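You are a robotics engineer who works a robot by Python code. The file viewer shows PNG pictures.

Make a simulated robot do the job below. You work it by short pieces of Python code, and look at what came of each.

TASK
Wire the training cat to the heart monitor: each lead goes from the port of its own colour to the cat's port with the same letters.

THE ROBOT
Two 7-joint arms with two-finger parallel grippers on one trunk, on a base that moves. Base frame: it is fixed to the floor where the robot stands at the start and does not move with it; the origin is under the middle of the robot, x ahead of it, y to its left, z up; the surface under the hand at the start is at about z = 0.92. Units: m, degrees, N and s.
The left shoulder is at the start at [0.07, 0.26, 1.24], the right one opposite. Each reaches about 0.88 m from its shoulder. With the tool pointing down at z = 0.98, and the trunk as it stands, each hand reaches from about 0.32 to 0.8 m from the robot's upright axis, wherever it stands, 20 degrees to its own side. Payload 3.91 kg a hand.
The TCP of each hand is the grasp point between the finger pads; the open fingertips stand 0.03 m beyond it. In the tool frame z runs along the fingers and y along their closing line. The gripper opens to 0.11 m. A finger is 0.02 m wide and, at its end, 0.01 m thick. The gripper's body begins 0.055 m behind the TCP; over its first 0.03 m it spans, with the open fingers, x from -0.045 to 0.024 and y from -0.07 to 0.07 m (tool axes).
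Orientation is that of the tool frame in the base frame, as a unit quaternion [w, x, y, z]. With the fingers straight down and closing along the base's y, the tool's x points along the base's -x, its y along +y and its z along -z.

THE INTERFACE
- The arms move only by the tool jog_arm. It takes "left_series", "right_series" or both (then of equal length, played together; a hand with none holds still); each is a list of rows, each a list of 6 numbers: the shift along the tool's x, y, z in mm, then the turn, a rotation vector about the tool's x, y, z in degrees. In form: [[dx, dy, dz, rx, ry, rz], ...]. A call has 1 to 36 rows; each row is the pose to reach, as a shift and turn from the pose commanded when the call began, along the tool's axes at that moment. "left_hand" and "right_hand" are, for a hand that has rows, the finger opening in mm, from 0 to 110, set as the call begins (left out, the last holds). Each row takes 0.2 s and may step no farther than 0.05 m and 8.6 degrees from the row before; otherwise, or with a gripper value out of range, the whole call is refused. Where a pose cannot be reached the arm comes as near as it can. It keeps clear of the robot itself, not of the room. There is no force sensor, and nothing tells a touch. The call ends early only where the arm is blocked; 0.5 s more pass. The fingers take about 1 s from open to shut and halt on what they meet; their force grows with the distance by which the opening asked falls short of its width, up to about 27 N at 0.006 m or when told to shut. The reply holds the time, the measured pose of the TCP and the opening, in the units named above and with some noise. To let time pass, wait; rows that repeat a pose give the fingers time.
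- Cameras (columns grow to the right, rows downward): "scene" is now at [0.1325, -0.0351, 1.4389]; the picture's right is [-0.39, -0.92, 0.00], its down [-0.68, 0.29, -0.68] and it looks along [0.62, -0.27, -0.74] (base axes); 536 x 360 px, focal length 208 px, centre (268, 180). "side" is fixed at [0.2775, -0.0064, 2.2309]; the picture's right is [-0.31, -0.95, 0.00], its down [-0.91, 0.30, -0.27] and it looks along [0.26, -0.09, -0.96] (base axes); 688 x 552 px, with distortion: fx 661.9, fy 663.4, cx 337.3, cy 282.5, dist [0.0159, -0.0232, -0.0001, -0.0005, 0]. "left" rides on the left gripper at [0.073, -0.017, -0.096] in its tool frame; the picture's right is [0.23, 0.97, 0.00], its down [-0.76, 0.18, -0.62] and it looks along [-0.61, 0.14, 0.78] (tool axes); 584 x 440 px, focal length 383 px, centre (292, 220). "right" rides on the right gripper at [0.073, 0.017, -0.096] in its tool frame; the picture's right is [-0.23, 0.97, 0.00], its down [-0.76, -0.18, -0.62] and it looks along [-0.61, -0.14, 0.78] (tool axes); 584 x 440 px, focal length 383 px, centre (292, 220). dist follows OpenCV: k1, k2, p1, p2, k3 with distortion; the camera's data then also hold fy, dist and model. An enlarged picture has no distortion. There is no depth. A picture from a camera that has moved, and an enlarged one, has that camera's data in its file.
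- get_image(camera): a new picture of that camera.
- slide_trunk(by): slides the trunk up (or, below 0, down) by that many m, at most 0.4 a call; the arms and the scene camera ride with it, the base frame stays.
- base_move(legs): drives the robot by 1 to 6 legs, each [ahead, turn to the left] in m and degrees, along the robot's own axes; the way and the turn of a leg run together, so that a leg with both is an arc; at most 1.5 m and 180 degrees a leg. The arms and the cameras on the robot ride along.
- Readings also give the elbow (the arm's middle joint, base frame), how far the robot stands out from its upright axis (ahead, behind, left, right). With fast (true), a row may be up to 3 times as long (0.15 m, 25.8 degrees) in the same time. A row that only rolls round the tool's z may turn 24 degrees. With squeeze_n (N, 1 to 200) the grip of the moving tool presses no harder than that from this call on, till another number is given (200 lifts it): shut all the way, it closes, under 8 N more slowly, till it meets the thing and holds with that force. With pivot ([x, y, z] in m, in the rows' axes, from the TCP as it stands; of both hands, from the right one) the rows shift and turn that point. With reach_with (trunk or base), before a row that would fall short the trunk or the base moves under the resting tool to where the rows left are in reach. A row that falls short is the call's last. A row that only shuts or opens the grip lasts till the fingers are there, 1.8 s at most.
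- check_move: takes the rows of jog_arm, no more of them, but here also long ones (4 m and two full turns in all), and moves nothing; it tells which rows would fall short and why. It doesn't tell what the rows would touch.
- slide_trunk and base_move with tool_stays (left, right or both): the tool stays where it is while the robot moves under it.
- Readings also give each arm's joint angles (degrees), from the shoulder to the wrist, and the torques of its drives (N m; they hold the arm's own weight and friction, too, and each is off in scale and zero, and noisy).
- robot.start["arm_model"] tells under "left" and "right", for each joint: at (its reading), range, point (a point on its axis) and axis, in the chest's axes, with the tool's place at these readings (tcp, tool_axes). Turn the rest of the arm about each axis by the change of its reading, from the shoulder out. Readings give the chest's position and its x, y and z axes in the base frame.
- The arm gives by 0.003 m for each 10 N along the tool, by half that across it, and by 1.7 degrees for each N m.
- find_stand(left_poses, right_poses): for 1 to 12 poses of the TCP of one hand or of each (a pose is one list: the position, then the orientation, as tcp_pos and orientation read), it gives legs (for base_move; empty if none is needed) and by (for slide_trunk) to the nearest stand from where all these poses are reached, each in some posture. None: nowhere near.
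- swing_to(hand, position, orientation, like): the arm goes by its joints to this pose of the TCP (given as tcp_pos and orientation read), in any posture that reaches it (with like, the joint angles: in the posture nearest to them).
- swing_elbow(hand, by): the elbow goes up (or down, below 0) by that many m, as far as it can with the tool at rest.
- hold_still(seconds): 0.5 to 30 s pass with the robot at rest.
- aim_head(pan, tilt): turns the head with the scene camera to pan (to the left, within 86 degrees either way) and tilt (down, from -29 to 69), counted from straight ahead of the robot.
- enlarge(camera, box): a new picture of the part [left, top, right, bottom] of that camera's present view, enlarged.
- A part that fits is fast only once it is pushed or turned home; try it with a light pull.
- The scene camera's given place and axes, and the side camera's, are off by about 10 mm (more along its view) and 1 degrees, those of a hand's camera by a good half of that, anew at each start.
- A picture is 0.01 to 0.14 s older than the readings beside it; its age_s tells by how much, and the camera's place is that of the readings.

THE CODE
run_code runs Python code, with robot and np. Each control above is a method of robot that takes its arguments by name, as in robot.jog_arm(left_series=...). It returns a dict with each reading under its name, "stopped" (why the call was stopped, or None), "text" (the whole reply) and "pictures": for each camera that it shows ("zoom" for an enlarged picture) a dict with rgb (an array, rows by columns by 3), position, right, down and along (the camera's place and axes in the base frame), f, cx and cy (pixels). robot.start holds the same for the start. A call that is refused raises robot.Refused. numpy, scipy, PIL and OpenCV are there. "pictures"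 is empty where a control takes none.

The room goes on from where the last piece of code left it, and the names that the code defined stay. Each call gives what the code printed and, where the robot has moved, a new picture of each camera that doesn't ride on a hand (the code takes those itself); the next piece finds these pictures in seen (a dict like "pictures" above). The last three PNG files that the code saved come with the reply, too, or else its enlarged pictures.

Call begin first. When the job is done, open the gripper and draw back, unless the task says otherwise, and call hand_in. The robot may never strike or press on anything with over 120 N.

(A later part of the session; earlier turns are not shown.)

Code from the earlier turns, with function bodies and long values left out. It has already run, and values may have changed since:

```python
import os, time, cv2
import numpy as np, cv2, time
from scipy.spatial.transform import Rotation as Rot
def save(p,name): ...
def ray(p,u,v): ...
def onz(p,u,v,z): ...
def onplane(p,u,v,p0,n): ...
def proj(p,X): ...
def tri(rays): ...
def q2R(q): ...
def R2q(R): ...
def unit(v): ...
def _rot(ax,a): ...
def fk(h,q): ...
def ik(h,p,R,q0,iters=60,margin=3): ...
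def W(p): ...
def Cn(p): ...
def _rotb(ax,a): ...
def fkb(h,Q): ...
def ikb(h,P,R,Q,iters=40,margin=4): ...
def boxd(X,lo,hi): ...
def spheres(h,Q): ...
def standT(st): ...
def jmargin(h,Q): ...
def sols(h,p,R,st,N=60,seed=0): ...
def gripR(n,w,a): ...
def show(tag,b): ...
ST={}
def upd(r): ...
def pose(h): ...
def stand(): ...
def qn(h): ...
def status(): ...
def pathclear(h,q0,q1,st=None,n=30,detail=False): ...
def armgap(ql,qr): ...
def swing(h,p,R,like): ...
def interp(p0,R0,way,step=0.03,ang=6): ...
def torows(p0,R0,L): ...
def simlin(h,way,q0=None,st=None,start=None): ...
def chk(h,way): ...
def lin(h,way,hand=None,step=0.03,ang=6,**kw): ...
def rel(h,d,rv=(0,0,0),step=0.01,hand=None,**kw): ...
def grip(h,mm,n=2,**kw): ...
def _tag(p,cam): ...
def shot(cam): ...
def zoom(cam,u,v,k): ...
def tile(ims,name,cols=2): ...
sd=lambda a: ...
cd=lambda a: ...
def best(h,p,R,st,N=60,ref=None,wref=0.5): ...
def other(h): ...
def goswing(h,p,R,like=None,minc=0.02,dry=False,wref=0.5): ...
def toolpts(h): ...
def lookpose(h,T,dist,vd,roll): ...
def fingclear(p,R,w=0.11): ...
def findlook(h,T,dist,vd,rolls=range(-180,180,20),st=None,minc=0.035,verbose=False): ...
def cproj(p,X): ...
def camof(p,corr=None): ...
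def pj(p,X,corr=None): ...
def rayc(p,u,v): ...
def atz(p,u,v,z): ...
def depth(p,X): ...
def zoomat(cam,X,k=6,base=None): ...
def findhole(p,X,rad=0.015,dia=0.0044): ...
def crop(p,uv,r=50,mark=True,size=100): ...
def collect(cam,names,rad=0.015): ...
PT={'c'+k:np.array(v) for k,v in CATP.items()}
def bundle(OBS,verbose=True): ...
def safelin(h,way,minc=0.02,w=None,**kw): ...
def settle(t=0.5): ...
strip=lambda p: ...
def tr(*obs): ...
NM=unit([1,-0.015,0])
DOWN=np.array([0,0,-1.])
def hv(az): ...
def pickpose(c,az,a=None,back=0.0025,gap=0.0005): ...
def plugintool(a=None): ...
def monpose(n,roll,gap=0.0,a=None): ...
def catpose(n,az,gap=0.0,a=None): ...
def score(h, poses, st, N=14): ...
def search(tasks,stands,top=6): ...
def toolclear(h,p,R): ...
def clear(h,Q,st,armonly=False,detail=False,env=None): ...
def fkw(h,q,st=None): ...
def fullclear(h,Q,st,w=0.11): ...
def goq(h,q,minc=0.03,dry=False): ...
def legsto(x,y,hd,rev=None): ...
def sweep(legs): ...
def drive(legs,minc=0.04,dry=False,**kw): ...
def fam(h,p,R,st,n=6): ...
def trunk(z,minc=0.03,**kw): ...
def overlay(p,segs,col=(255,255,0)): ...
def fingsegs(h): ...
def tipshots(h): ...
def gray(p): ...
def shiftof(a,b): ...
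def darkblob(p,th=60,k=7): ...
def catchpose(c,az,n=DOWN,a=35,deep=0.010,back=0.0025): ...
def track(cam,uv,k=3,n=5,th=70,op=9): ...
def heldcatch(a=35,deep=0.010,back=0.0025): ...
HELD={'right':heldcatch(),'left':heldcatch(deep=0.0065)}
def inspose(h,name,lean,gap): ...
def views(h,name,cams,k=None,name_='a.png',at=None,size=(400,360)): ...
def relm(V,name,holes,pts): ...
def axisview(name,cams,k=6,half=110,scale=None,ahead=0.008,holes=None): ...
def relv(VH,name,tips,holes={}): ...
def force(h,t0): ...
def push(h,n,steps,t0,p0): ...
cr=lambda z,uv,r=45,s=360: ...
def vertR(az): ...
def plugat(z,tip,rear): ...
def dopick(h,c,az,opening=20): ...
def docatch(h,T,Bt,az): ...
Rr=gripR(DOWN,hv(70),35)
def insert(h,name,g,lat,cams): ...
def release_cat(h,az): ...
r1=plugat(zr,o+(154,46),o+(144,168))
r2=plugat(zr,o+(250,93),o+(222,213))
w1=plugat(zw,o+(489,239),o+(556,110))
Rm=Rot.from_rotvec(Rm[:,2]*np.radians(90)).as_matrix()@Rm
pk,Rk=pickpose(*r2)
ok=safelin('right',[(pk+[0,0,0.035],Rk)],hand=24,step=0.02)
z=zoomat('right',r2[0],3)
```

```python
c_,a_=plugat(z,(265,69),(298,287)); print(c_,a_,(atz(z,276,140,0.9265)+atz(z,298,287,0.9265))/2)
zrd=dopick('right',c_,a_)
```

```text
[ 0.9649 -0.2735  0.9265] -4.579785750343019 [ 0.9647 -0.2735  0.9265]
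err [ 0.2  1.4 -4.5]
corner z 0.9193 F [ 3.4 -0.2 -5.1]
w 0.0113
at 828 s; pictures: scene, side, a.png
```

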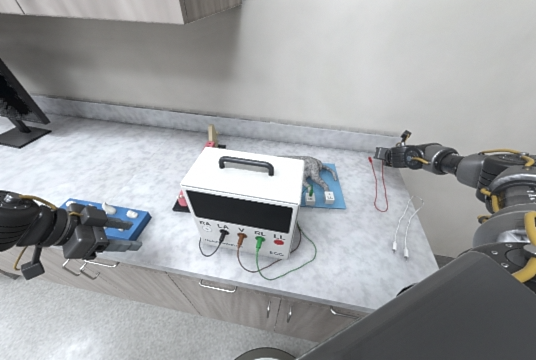

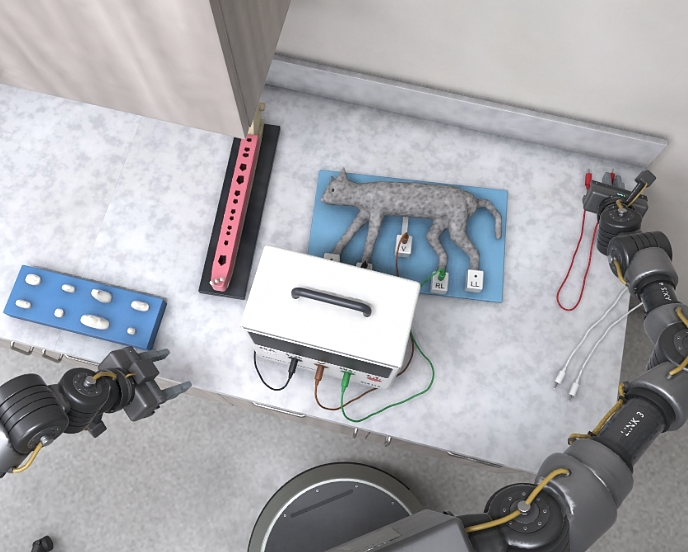

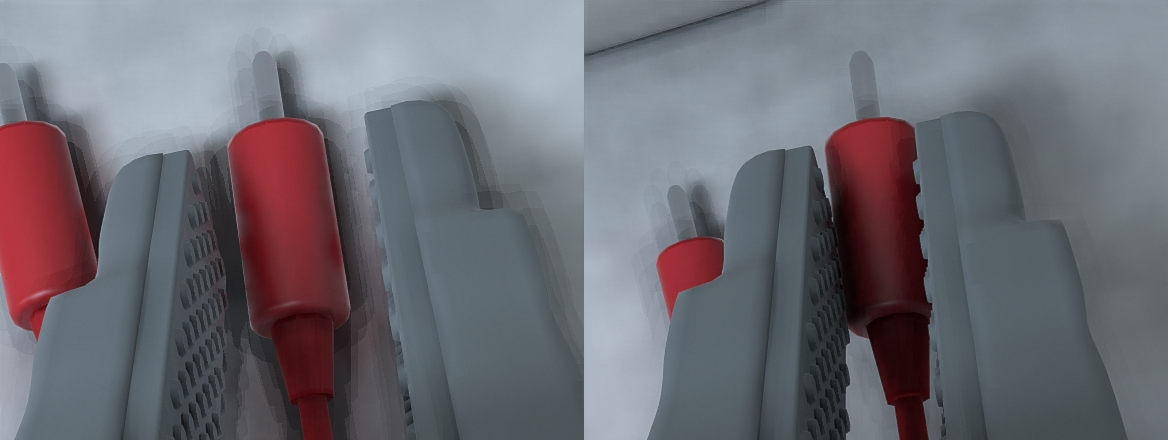

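```python
HELD['right']=heldcatch(deep=0.0068)
p,R=pose('left'); Rz=Rot.from_euler('z',22,degrees=True).as_matrix(); s=np.array([*stand()[:2],0])
safelin('left',[(s+Rz@(p-s)+[0,0,0.04],Rz@R)])
safelin('right',[(np.array([0.88,-0.24,1.10]),Rk),(np.array([0.80,-0.21,1.18]),gripR(hv(12),[0,0,-1],20))],step=0.015); print(qn('right'))
print(min(fullclear('left',qn('left'),s_) for s_ in sweep([[0,-25]])))
upd(robot.base_move(legs=[[0,-25]],tool_stays='right')); print(qn('right'),qn('left'))
RupR=gripR(hv(25),[0,0,-1],-10)
upd(robot.swing_elbow(hand='right',by=-0.1))
ok=safelin('right',[(np.array([0.74,-0.19,1.33]),RupR)],step=0.012); upd(robot.swing_elbow(hand='right',by=-0.06)); print(qn('right'))
trunk(1.42,minc=0.02); upd(robot.aim_head(pan=-35,tilt=35)); status()
```

```text
[ 54.6 102.6 -76.8 114.7   0.  -33.7 -78.7]
(0.096, 'fingers')
[ 68.2  58.9 -68.6  97.7 -21.3 -36.4 -88.4] [ 76.7  80.3 -67.3 139.2 -63.5   1.8  97.8]
[  34.7   33.5    5.4  110.2  -35.5  -27.6 -126.6]
trunk {'left': (0.089, 'fingers'), 'right': (0.095, 'counter')}
stand [0.023 0.061 9.659 1.42 ] t 848.7
left [0.3639 0.4521 1.2259] z [ 0.413 -0.391 -0.823] x [-0.601  0.561 -0.569] w 0.0596 q [77.0, 80.0, -68.0, 139.0, -63.0, 2.0, 98.0] clr 0.155
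right [ 0.7394 -0.1904  1.4202] z [0.893 0.413 0.178] x [-0.165 -0.068  0.984] w 0.0113 q [35.0, 33.0, 6.0, 110.0, -36.0, -28.0, -127.0] clr 0.184
at 849 s; pictures: scene, side
```

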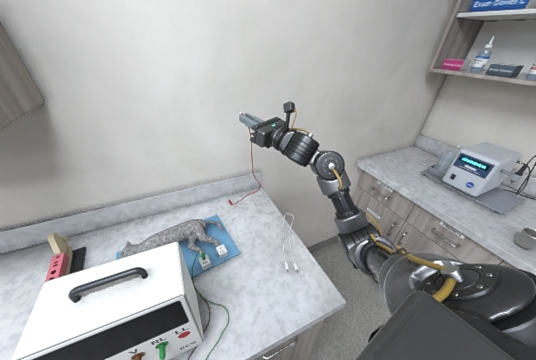

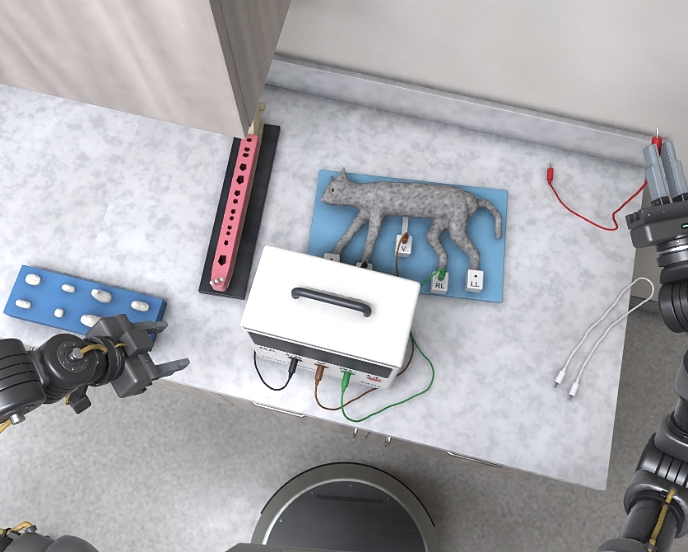

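```python
ok=safelin('right',[(np.array([0.74,-0.19,1.58]),RupR)],step=0.006)
ok=ok and safelin('right',[(np.array([0.70,-0.18,1.70]),RupR)],step=0.01); print(qn('right'))
a=zoom('scene',250,200,2); save(a,'a.png')
ok=ok and drive([[-0.25,0]],minc=0.03)
ok=ok and safelin('right',[(np.array([0.29,0.02,1.70]),gripR(hv(50),[0,0,-1],-10))],step=0.012)
upd(robot.aim_head(pan=-8,tilt=45)); status()
pc,Rcatch=catchpose([0.285,0.012,1.094],-70)
show('catch',best('left',pc,Rcatch,stand())); show('mLL',best('left',*inspose('left','mLL',-33,0.01),stand()))
safelin('left',[(pc+[-0.05,0.2,0.06],Rcatch)],hand=60)
settle(25); status()
b=zoomat('side',[0.285,0.012,1.094],6); a=zoomat('scene',[0.285,0.012,1.094],6); tile([a,b['rgb'][94:454]],'b.png')
```

```text
[ 85.2  39.2  -8.7 100.3 -70.5 -38.1 -89.6]
drive [[-0.25, 0.0]] -> [-0.224  0.019  9.659  1.421] {'left': (0.09, 'fingers'), 'right': (0.3, 'fingers')}
 at [-0.226  0.02   9.654  1.421]
OFF right 0.004 0.2 time: 866.8
left_tcp_pos: [0.3154, 0.286, 1.2265]
left_orientation: [0.235, 0.582, 0.757, -0.182]
left_gripper_width: 0.0596
left_joint angles: [77.2, 80.3, -68.4, 139.2, -63.0, 1.5, 97.5]
left_joint torques: [9.2, 3.4, 5.79, -1.53, 1.02, 0.01, -0.1]
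left_elbow: [0.2078, 0.655, 1.4131]
right_tcp_pos: [0.2592, -0.1393, 1.6984]
right_orientation: [-0.12, 0.636, 0.1, 0.756]
right_gripper_width: 0.011
stand [-0.224  0.019  9.654  1.422] t 868.2
left [0.1159 0.4097 1.2264] z [ 0.413 -0.389 -0.823] x [-0.602  0.562 -0.568] w 0.0596 q [77.0, 80.0, -68.0, 139.0, -63.0, 2.0, 98.0] clr 0.300
right [0.2936 0.0191 1.6985] z [0.634 0.754 0.171] x [-0.109 -0.132  0.985] w 0.0113 q [102.0, 30.0, -36.0, 121.0, -69.0, -36.0, -51.0] clr 0.199
catch ([75, 11, -85, 96, -57, -15, 85], 'arm 0.129 jm 27 all 0.085')
mLL ([32, 17, -59, 95, -2, -44, -99], 'arm 0.120 jm 40 all 0.074')
stand [-0.223  0.019  9.654  1.423] t 896.3
left [0.2292 0.2262 1.1732] z [ 0.197 -0.543 -0.817] x [-0.282  0.766 -0.577] w 0.0596 q [75.0, 42.0, -74.0, 118.0, -65.0, -3.0, 82.0] clr 0.139
right [0.2941 0.02   1.6977] z [0.634 0.755 0.17 ] x [-0.108 -0.131  0.985] w 0.0113 q [102.0, 30.0, -36.0, 122.0, -69.0, -36.0, -51.0] clr 0.199
at 896 s; pictures: scene, side, a.png, b.png
```

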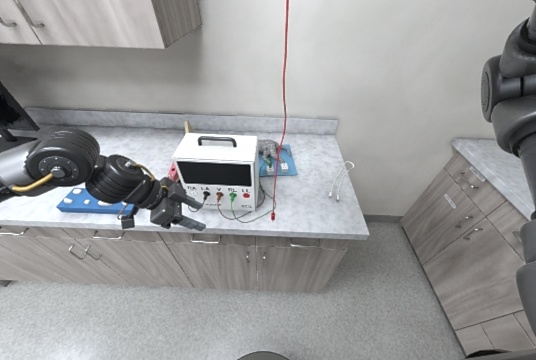

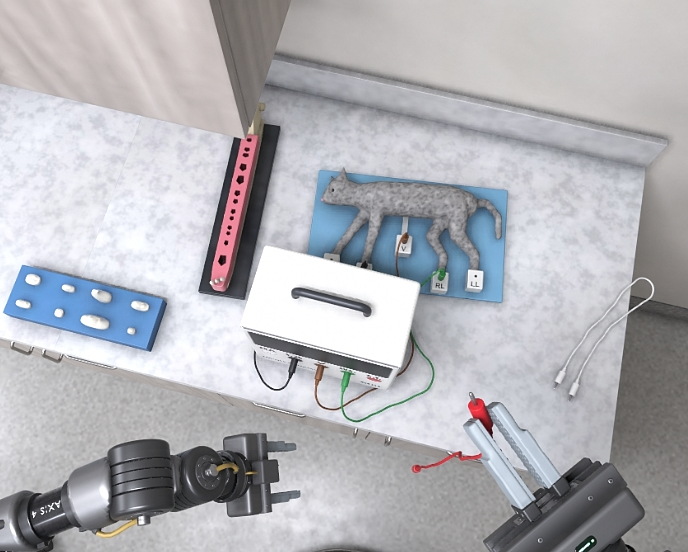

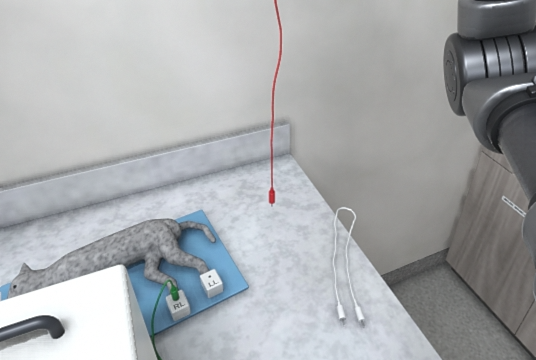

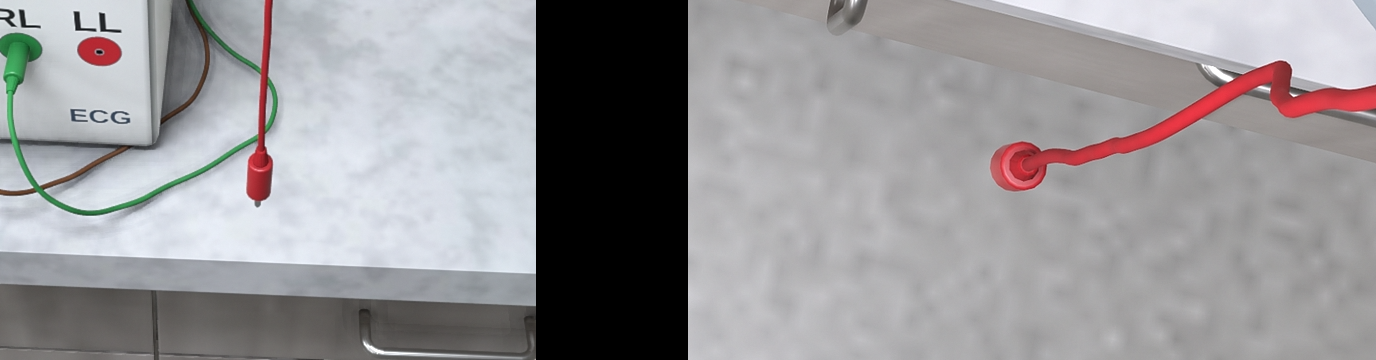

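```python
cB,e=tr((a,(259,177)),(b,(330.5,260.5))); print(cB,e)
pc,Rcatch=catchpose(cB,-70)
safelin('left',[(pc-0.035*hv(-70),Rcatch)],hand=50,step=0.02); settle()
a=zoomat('left',cB,3); b=zoomat('scene',cB,6); tile([a,b],'a.png')
```

```text
[0.2875 0.0164 1.0931] [0. 0.]
OFF left 0.0037 0.3 time: 899.1
left_tcp_pos: [0.2645, -0.0921, 1.116]
left_orientation: [0.188, 0.741, 0.601, -0.232]
left_gripper_width: 0.0504
left_joint angles: [71.8, 16.5, -79.8, 100.6, -61.8, -15.5, 83.8]
left_joint torques: [20.96, -0.58, 7.1, 1.04, 0.92, 0.11, -0.06]
left_elbow: [0.342, 0.2861, 1.3094]
right_tcp_pos: [0.2592, -0.1388, 1.6979]
right_orientation: [-0.121, 0.635, 0.101, 0.756]
right_gripper_wid
at 900 s; pictures: scene, side, a.png
```

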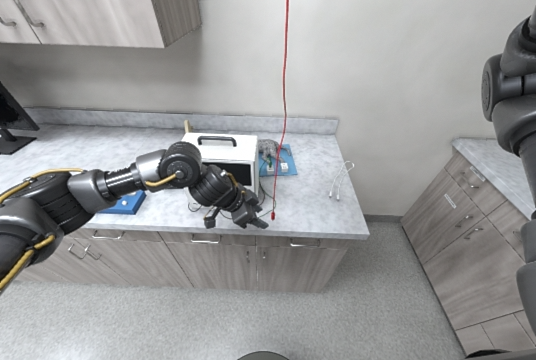

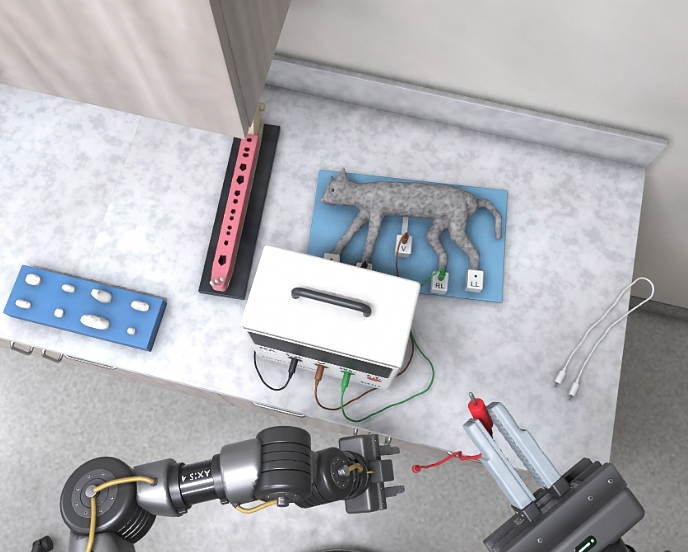

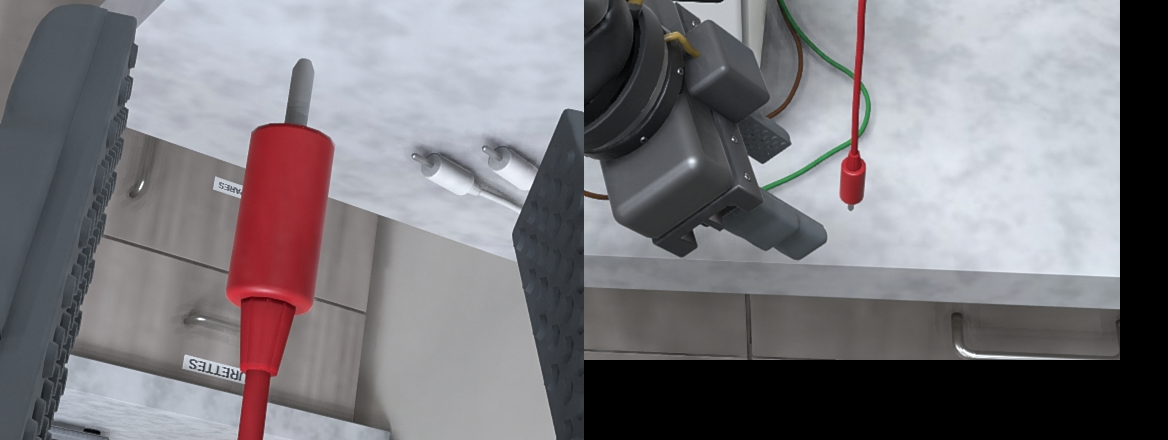

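```python
T,e1=tr((a,(304,59)),(b,(266.5,210))); Bt,e2=tr((a,(258,371)),(b,(270,151))); print(e1,e2)
docatch('left',T,Bt,-70); os.replace('a.png','b.png'); HELD['left']=heldcatch()
if ST['left_gripper_width']>0.009:
    ok=safelin('right',[(np.array([0.33,-0.10,1.45]),gripR(hv(45),[0,0,-1],5))],step=0.02); upd(robot.swing_elbow(hand='right',by=-0.12)); print(qn('right'))
    RmR=gripR(hv(55),[0,0,-1],45); RmR=Rot.from_rotvec(RmR[:,2]*np.radians(90)).as_matrix()@RmR
    ok=ok and safelin('right',[(np.array([0.37,-0.16,1.27]),gripR(hv(45),[0,0,-1],25)),(np.array([0.38,-0.17,1.2]),RmR),(np.array([0.38,-0.16,1.17]),Rr)],step=0.02); print(qn('right'))
    p1,R1=inspose('left','mLL',-33,0.07); p2,R2=inspose('left','mLL',-33,0.012)
    ok=ok and safelin('left',[(np.array([0.28,0.12,1.1]),gripR(NM,[0,-sd(70),-cd(70)],35)),(p1+[0,0,0.03],R1),(p1,R1)],step=0.02); print(qn('left'))
    if ok:
        safelin('left',[(p2,R2)],minc=0.012,step=0.01); settle()
        VH=axisview('mLL',['left','side','scene'],k=5,ahead=0.012)
    status()
```

```text
[0.0007 0.0007] [0.0013 0.0013]
n [-0.0167  0.0036 -0.9999] 0.0498
err [ 1.1 -1.7  0.7]
w 0.0115
[ 56.8  40.3  -6.9 139.3 -78.6 -28.8 -65.2]
[ 65.8  52.6 -56.7 102.2 -72.2  -1.6  72.8]
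[  61.    23.7 -112.3  104.6   24.1  -52.5  -71.3]
{'left': [184.6, 49.1], 'side': [221.7, 63.6], 'scene': [196.3, 142.1]}
stand [-0.223  0.02   9.654  1.423] t 925.3
left [0.3657 0.1226 1.0381] z [ 0.812 -0.326 -0.485] x [0.584 0.435 0.686] w 0.0115 q [63.0, 21.0, -108.0, 95.0, 11.0, -46.0, -61.0] clr 0.076
right [ 0.3785 -0.1583  1.1705] z [ 0.198  0.541 -0.817] x [-0.28  -0.768 -0.577] w 0.0113 q [65.0, 53.0, -57.0, 102.0, -72.0, -2.0, 72.0] clr 0.257
at 925 s; pictures: scene, side, b.png, a.png
```

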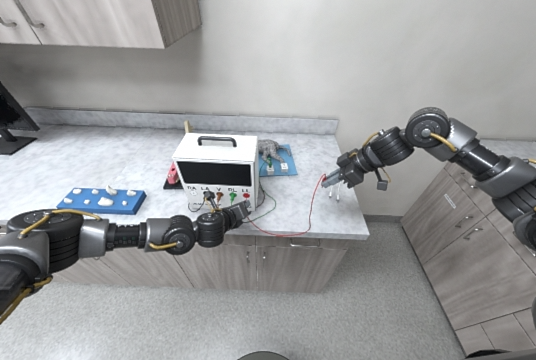

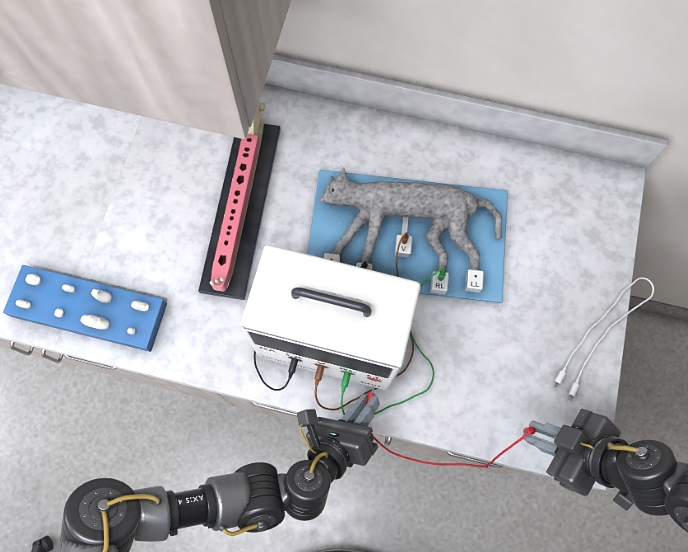

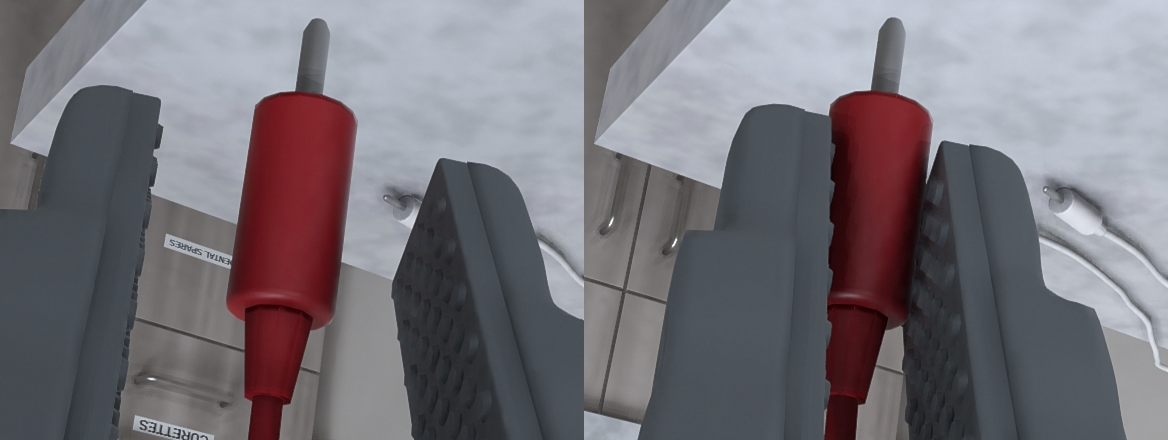

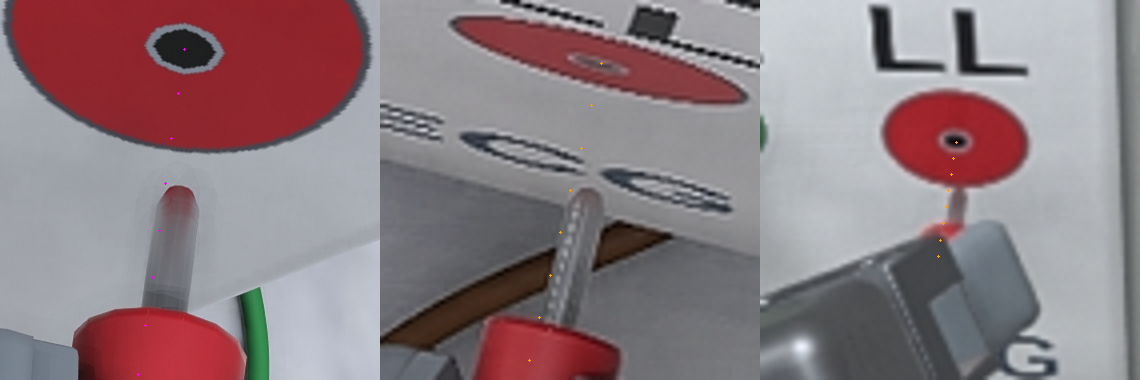

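```python
g,lat=relv(VH,'mLL',{'left':(181,189),'side':(209,189),'scene':(200,187)},{'side':(219,63),'scene':(195,141)})
rel('left',NM*(g-0.003)-lat,step=0.003); settle()
VH=axisview('mLL',['left','side','scene'],k=5,ahead=0.006)
```

```text
gap 11.3 lat [-0.03 -1.89 -0.28] [0.01, 0.09, 0.44]
{'left': [185.4, 113.7], 'side': [205.9, 127.7], 'scene': [194.2, 165.6]}
at 927 s; pictures: scene, side, a.png
```

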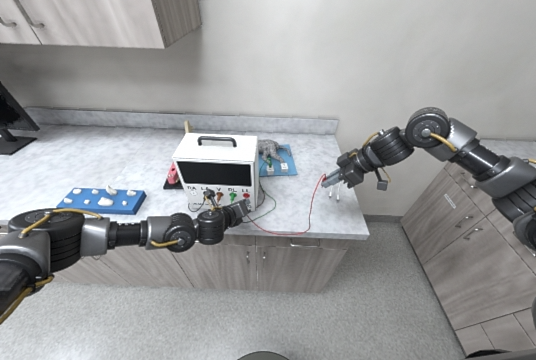

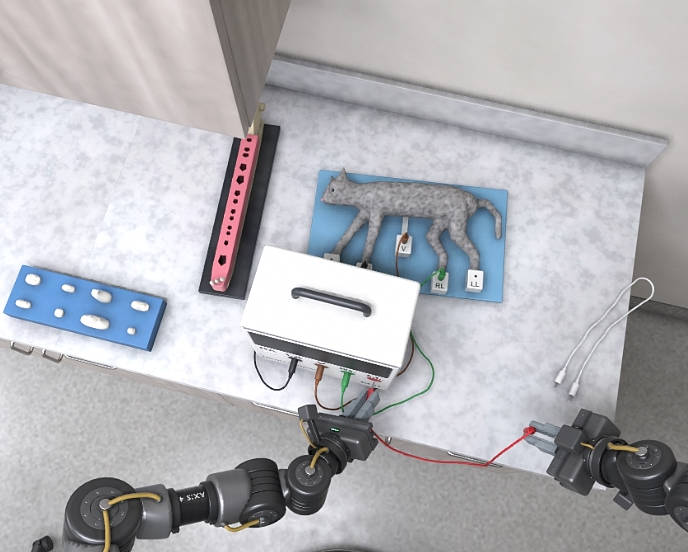

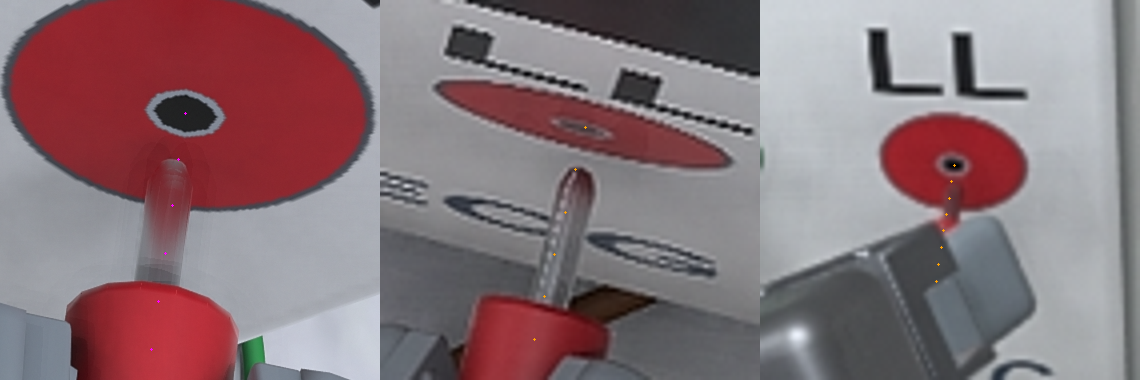

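```python
g,lat=relv(VH,'mLL',{'left':(173,162),'side':(201,169),'scene':(195,182)},{'side':(202,127.5),'scene':(193,164)})
rel('left',NM*0.0005-lat*0.9,step=0.003); settle()
VH=axisview('mLL',['left','side','scene'],k=5,ahead=0.006)
```

```text
gap 3.4 lat [-0.01 -0.71 -1.4 ] [0.02, 0.21, 0.11]
{'left': [184.2, 114.6], 'side': [205.9, 127.7], 'scene': [194.2, 165.6]}
at 928 s; pictures: scene, side, a.png
```

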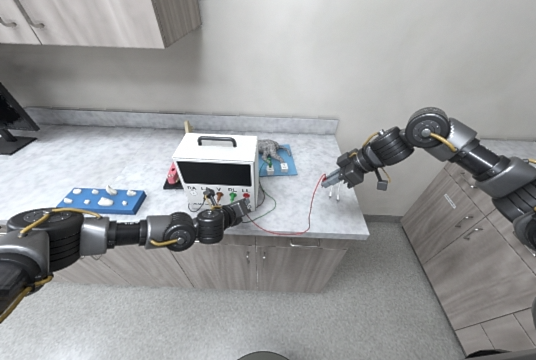

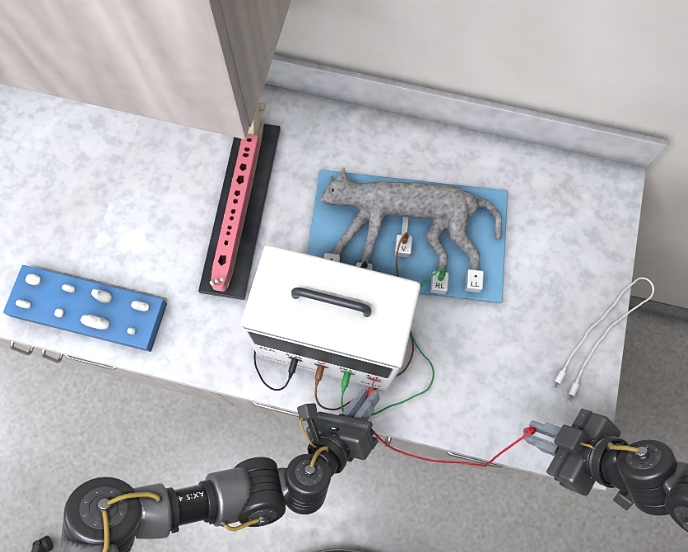

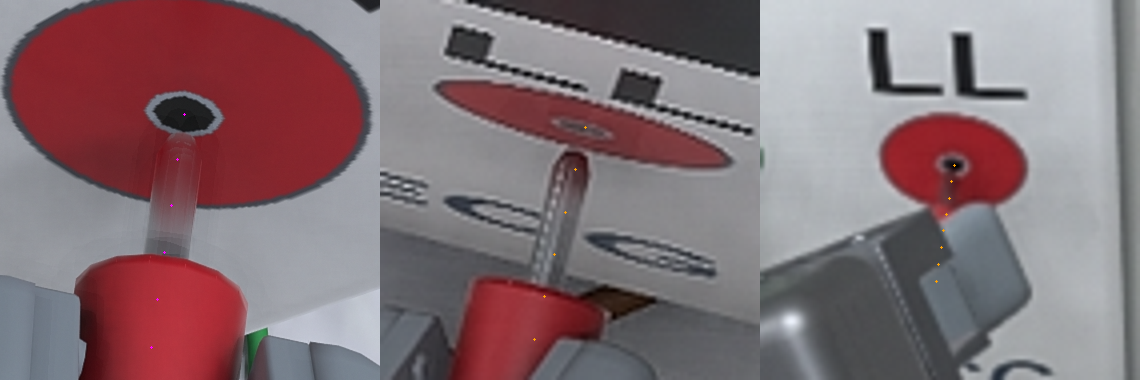

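```python
g,lat=relv(VH,'mLL',{'left':(182,134),'side':(196,153)},{'side':(202,127.5)})
home=insert('left','mLL',g,lat,['left','side']); print(home)
if home:
    grip('left',28,n=4); p,R=pose('left')
    rel('left',-R[:,2]*0.02+[0,0.005,0.012],step=0.006)
    rel('left',[-0.04,0.04,0.09],step=0.02)
    st=(0.022,0.062,9.66,1.385); show('cLL',best('right',*inspose('right','cLL',75,0.01),st))
    for vd,d in [([1,-0.2,-0.9],0.36),([1,-0.3,-1.0],0.42),([1,-0.05,-0.7],0.36)]:
        o=findlook('left',PT['cLL'],d,vd,st=st,minc=0.03)
        print('   ',vd,d,None if o is None else (o[1],o[2].round(3),o[4][0].round().tolist(),np.round(o[4][1:],3)))
```

```text
gap 2.1 lat [0.   0.29 0.42] [0.06, 0.48]
cmd 3.0 depth 2.6 F [0.6 0.2 1.1] 0.0115
cmd 7.0 depth 6.4 F [2.7 0.3 1.9] 0.0115
cmd 11.0 depth 8.4 F [5.3 0.4 1.5] 0.0115
cmd 13.0 depth 10.0 F [ 8.  -0.6 -0.7] 0.0115
cmd 15.0 depth 10.2 F [ 8.4 -0.   1.9] 0.0115
cmd 17.0 depth 12.7 F [ 7.2 -0.   0.6] 0.0115
cmd 19.0 depth 13.4 F [ 9.9 -1.   0.4] 0.0115
cmd 21.0 depth 13.4 F [12.9 -0.9  1.1] 0.0115
{'left': [196.6, 141.3], 'side': [200.0, 147.2]}
pull depth 13.4 F [-2.5  2.3  6.9]
neutral F [-1.8  0.7  7.1]
True
cLL ([69, 39, -81, 76, -52, 5, 56], 'arm 0.133 jm 32 all 0.085')
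    [1, -0.2, -0.9] 0.36 None
    [1, -0.3, -1.0] 0.42 None
    [1, -0.05, -0.7] 0.36 None
at 946 s; pictures: scene, side, a.png
```

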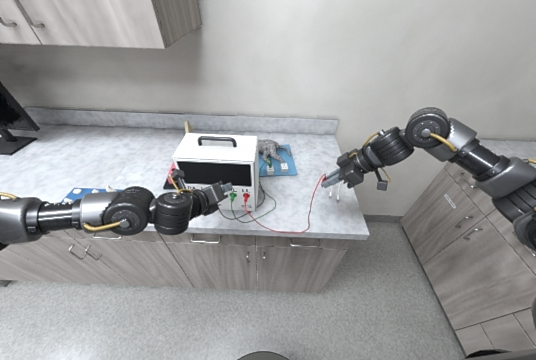

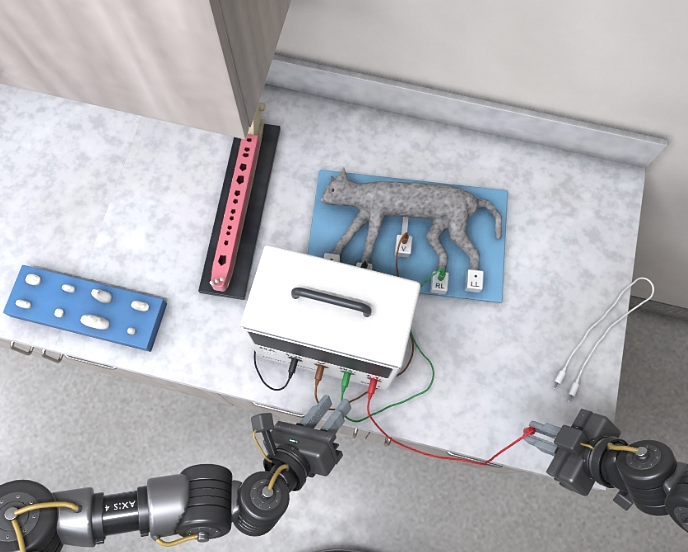

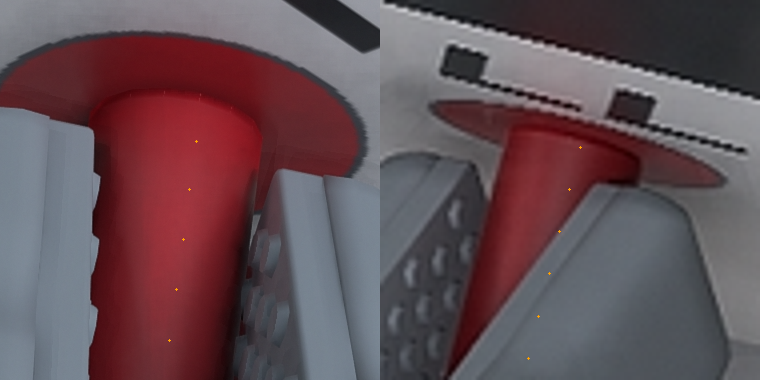

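```python
safelin('left',[(np.array([0.25,0.33,1.2]),pose('left')[1]),(np.array([0.10,0.45,1.27]),gripR(hv(-5),[0,0,-1],45))],hand=60); print(qn('left'))
safelin('right',[(np.array([0.44,-0.14,1.22]),Rr),(np.array([0.47,-0.13,1.15]),Rr)],step=0.015)
trunk(1.39)
ok=drive([[0.15,0]],minc=0.025)
if ok: upd(robot.base_move(legs=[[0.095,0]],tool_stays='right'))
st=stand()[:3]+(1.27,); show('cLL',best('right',*inspose('right','cLL',95,0.01),st)); print(min(fullclear('left',qn('left'),st[:3]+(z_,)) for z_ in (1.27,1.33)))
status()
```

```text
NOT MOVED False {} fing 0.071 gap 0.305 [ 155.   88. -144.  141.  -58.  -13.  -56.] left hand would fall short: row 8, 9, 10 (row 8: joint 4 at its end (1 is at the shoulder); short by 0.026 m and 4.0 degrees; the last pose is in reach with the trunk moved by -0.2 m; with reach_with the robot looks for a place from which the rows are in reach)
[ 73.2  33.9 -99.9 115.8  -9.1 -52.7 -49. ]
trunk {'left': (0.059, 'fingers'), 'right': (0.161, 'fingers')}
drive [[0.15, 0.0]] -> [-0.076  0.044  9.654  1.392] {'left': (-0.076, 'fingers'), 'right': (0.128, 'fingers')}
 not moved
cLL None
(0.013, 'fingers')
stand [-0.224  0.018  9.654  1.392] t 950.5
left [0.3346 0.1782 1.1123] z [ 0.812 -0.325 -0.484] x [0.583 0.431 0.689] w 0.0276 q [73.0, 34.0, -101.0, 115.0, -7.0, -52.0, -50.0] clr 0.110
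right [ 0.4704 -0.1291  1.1118] z [ 0.198  0.541 -0.817] x [-0.28  -0.768 -0.576] w 0.0113 q [75.0, 41.0, -72.0, 75.0, -64.0, 5.0, 60.0] clr 0.202
at 951 s; pictures: scene, side
```

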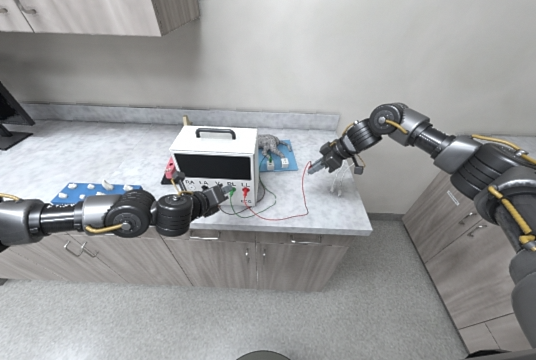

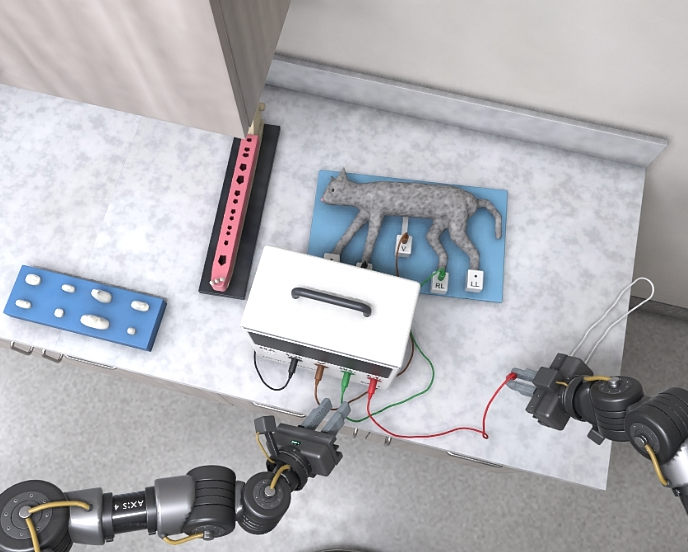

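```python
ok=safelin('left',[(np.array([0.28,0.30,1.17]),gripR(NM,[0,-sd(75),-cd(75)],35)),(np.array([0.18,0.52,1.24]),gripR(DOWN,hv(-50),35))],hand=60); print(qn('left'))
ok=ok and drive([[0.15,0]],minc=0.025)
if ok:
    upd(robot.base_move(legs=[[0.095,0]],tool_stays='right'))
    st=stand()[:3]+(1.27,); show('cLL',best('right',*inspose('right','cLL',95,0.01),st)); print(min(fullclear('left',qn('left'),st[:3]+(z_,)) for z_ in (1.27,1.33)))
status()
```

```text
[102.9  78.1 -90.3 107.9 -68.5  22.5  67.9]
drive [[0.15, 0.0]] -> [-0.077  0.044  9.654  1.387] {'left': (0.189, 'fingers'), 'right': (0.127, 'fingers')}
 at [-0.075  0.045  9.641  1.386]
cLL ([90, 36, -98, 70, -59, 29, 46], 'arm 0.120 jm 25 all 0.069')
(0.08, 'fingers')
stand [0.019 0.06  9.703 1.387] t 961.1
left [0.4232 0.5629 1.2378] z [ 0.369 -0.445 -0.816] x [-0.523  0.626 -0.578] w 0.0598 q [103.0, 78.0, -90.0, 108.0, -69.0, 22.0, 68.0] clr 0.191
right [ 0.6199 -0.103   1.1121] z [ 0.191  0.542 -0.818] x [-0.28  -0.769 -0.575] w 0.0113 q [68.0, 53.0, -67.0, 102.0, -64.0, -2.0, 73.0] clr 0.175
at 961 s; pictures: scene, side
```

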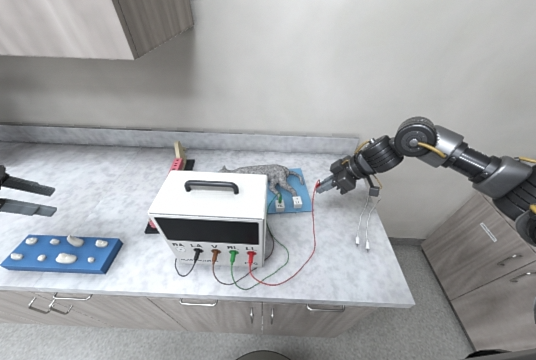

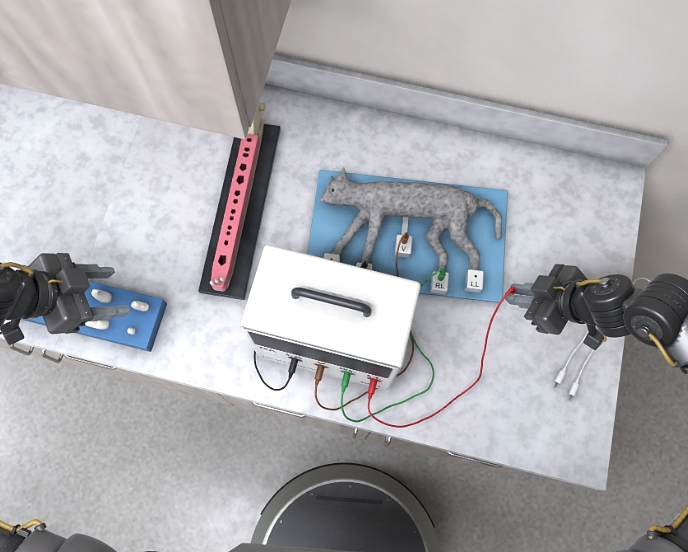

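```python
upd(robot.slide_trunk(by=-0.12,tool_stays='right')); upd(robot.aim_head(pan=-18,tilt=42))
pc,Rc_=inspose('right','cLL',92,0.012)
ok=safelin('right',[(pc+[0,-0.01,0.06],Rc_),(pc+[0,0,0.015],Rc_)],minc=0.015,step=0.012)
if ok: p,R=pose('right'); rel('right',pc-p,step=0.005)
settle(); status()
VH=axisview('cLL',['right','scene'],k=6,ahead=0.012)
```

```text
stand [0.019 0.06  9.703 1.261] t 968.9
left [0.424  0.5613 1.118 ] z [ 0.37  -0.441 -0.818] x [-0.524  0.627 -0.576] w 0.0598 q [104.0, 78.0, -90.0, 108.0, -69.0, 23.0, 68.0] clr 0.139
right [ 0.6885 -0.0582  1.0166] z [-0.018  0.574 -0.819] x [ 0.027 -0.818 -0.574] w 0.0113 q [87.0, 37.0, -87.0, 71.0, -65.0, 23.0, 46.0] clr 0.073
{'right': [154.5, 42.9], 'scene': [188.7, 241.8]}
at 969 s; pictures: scene, side, a.png
```

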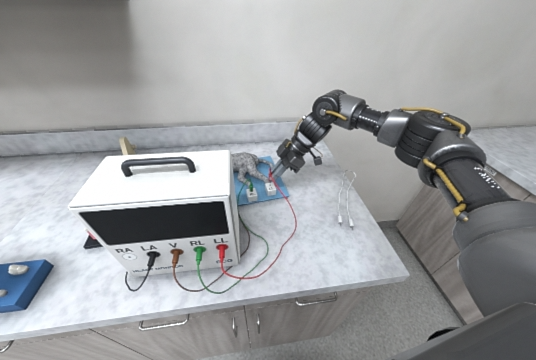

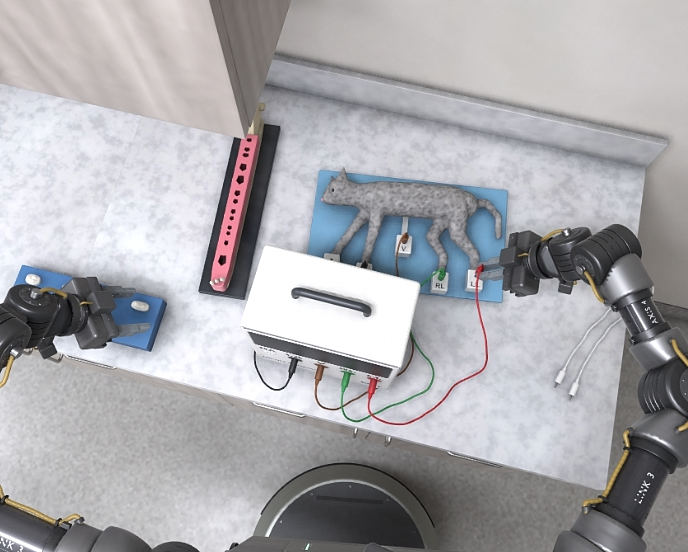

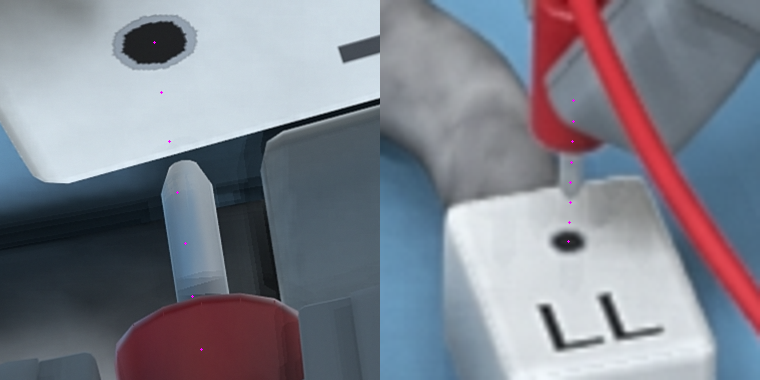

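```python
g,lat=relv(VH,'cLL',{'right':(182,164),'scene':(190,197)},{'scene':(188,241.5)})
rel('right',DOWN*(g-0.003)-lat,step=0.003); settle()
VH=axisview('cLL',['right','scene'],k=6,ahead=0.006)
```

```text
gap 9.8 lat [-0.61  0.15  0.  ] [0.01, 0.18]
{'right': [174.5, 128.7], 'scene': [190.0, 213.3]}
at 970 s; pictures: scene, side, a.png
```

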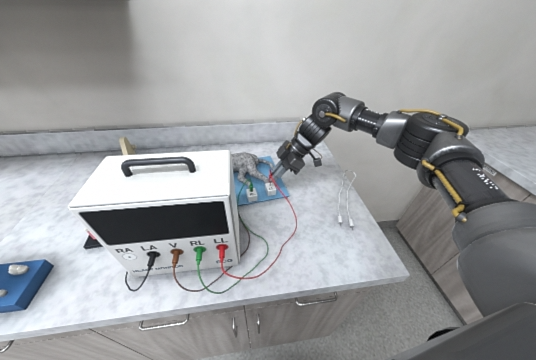

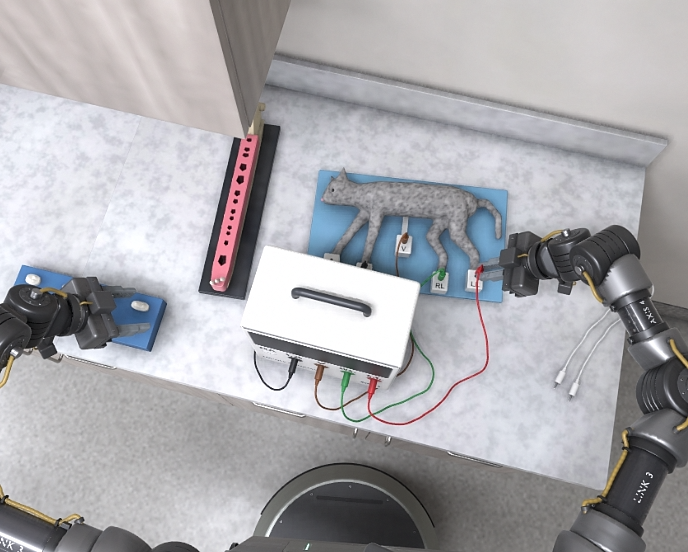

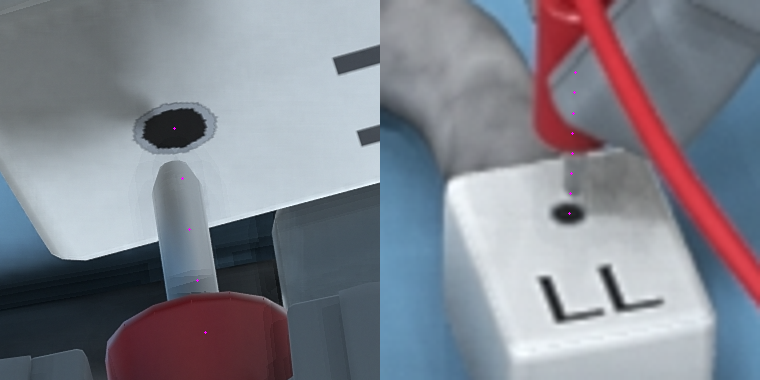

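```python
g,lat=relv(VH,'cLL',{'right':(173,165),'scene':(192,197)},{'scene':(188.5,213.3)})
home=insert('right','cLL',g,lat,['right','scene']); print(home)
if home:
    release_cat('right',92); settle(); save(zoomat('scene',PT['cLL'],4),'b.png')
```

```text
gap 3.1 lat [ 0.45 -0.41  0.  ] [0.01, 0.2]
cmd 3.0 depth 2.5 F [-0.4  0.8 -0.7] 0.0113
cmd 7.0 depth 5.4 F [ 0.3  1.1 -3.8] 0.0113
cmd 11.0 depth 7.7 F [ 0.3  1.1 -5.4] 0.0113
cmd 13.0 depth 9.5 F [ 0.4  1.5 -6.8] 0.0113
cmd 15.0 depth 9.2 F [ 0.1  1.7 -8.9] 0.0113
cmd 17.0 depth 10.2 F [  0.    1.9 -10.5] 0.0113
cmd 19.0 depth 13.8 F [-0.3  1.5 -8.4] 0.0113
cmd 21.0 depth 15.8 F [ -0.3   1.7 -11.4] 0.0113
cmd 23.0 depth 15.9 F [ -0.4   2.1 -14.6] 0.0113
{'right': [183.4, 145.3], 'scene': [188.6, 206.0]}
pull depth 15.6 F [1.2 1.  4.3]
neutral F [ 0.6  1.3 -2.8]
True
at 991 s; pictures: scene, side, a.png, b.png
```

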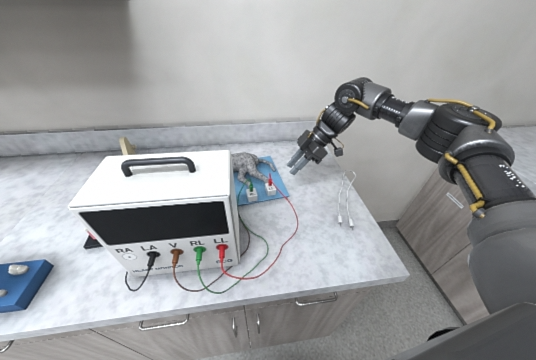

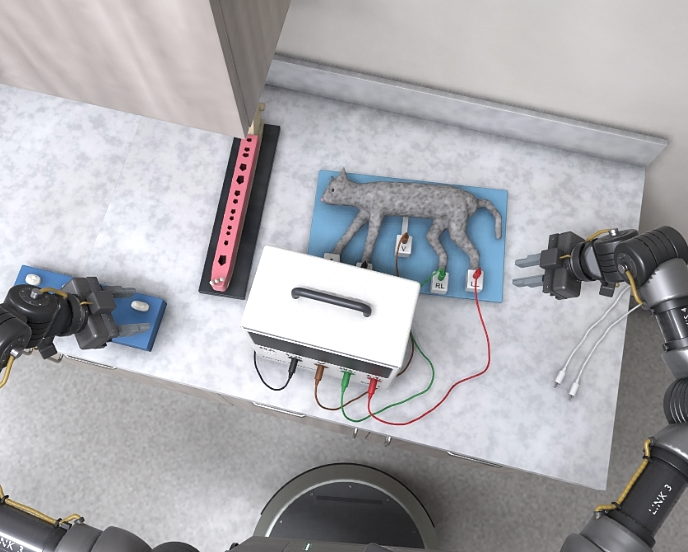

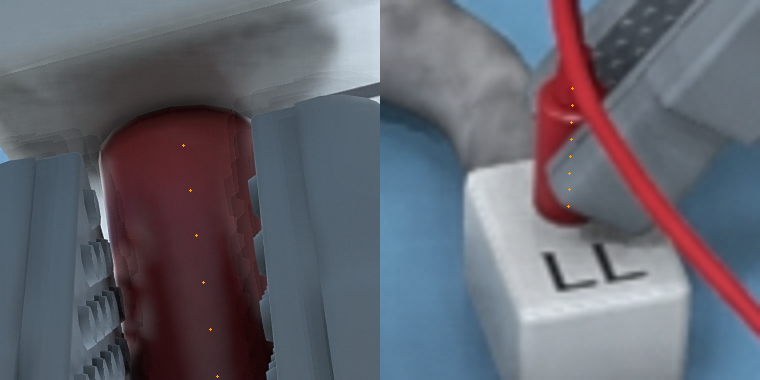

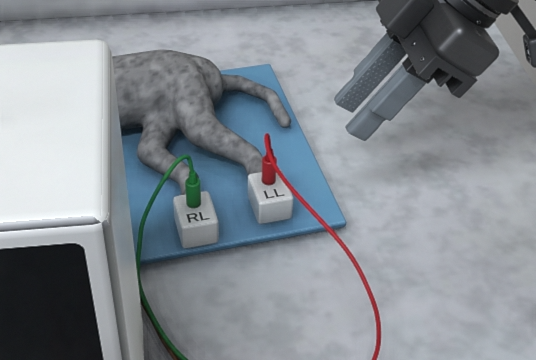

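```python
upd(robot.slide_trunk(by=0.12,tool_stays='right'))
cw,aw=w1
ok=safelin('right',[(np.array([0.62,-0.2,1.08]),vertR(-60)),(np.array([cw[0],cw[1],0.99]),vertR(aw-180))],hand=24,step=0.02); settle(); status()
z=zoomat('right',cw,2.5); save(z,'a.png')
print(chk('right',[(np.array([0.56,-0.22,0.98]),vertR(-50)),(np.array([0.65,-0.19,0.98]),vertR(-100)),(np.array([0.74,-0.19,0.955]),vertR(-140))]))
```

```text
stand [0.02  0.06  9.703 1.378] t 997.6
left [0.424  0.5619 1.2395] z [ 0.369 -0.443 -0.817] x [-0.522  0.628 -0.577] w 0.0598 q [106.0, 78.0, -92.0, 108.0, -69.0, 23.0, 68.0] clr 0.190
right [ 0.5312 -0.2429  0.9895] z [ 0.002  0.    -1.   ] x [ 0.951 -0.308  0.002] w 0.0242 q [91.0, 53.0, -119.0, 107.0, -62.0, -8.0, -10.0] clr 0.124
every row is in reach
at 998 s; pictures: scene, side, a.png
```

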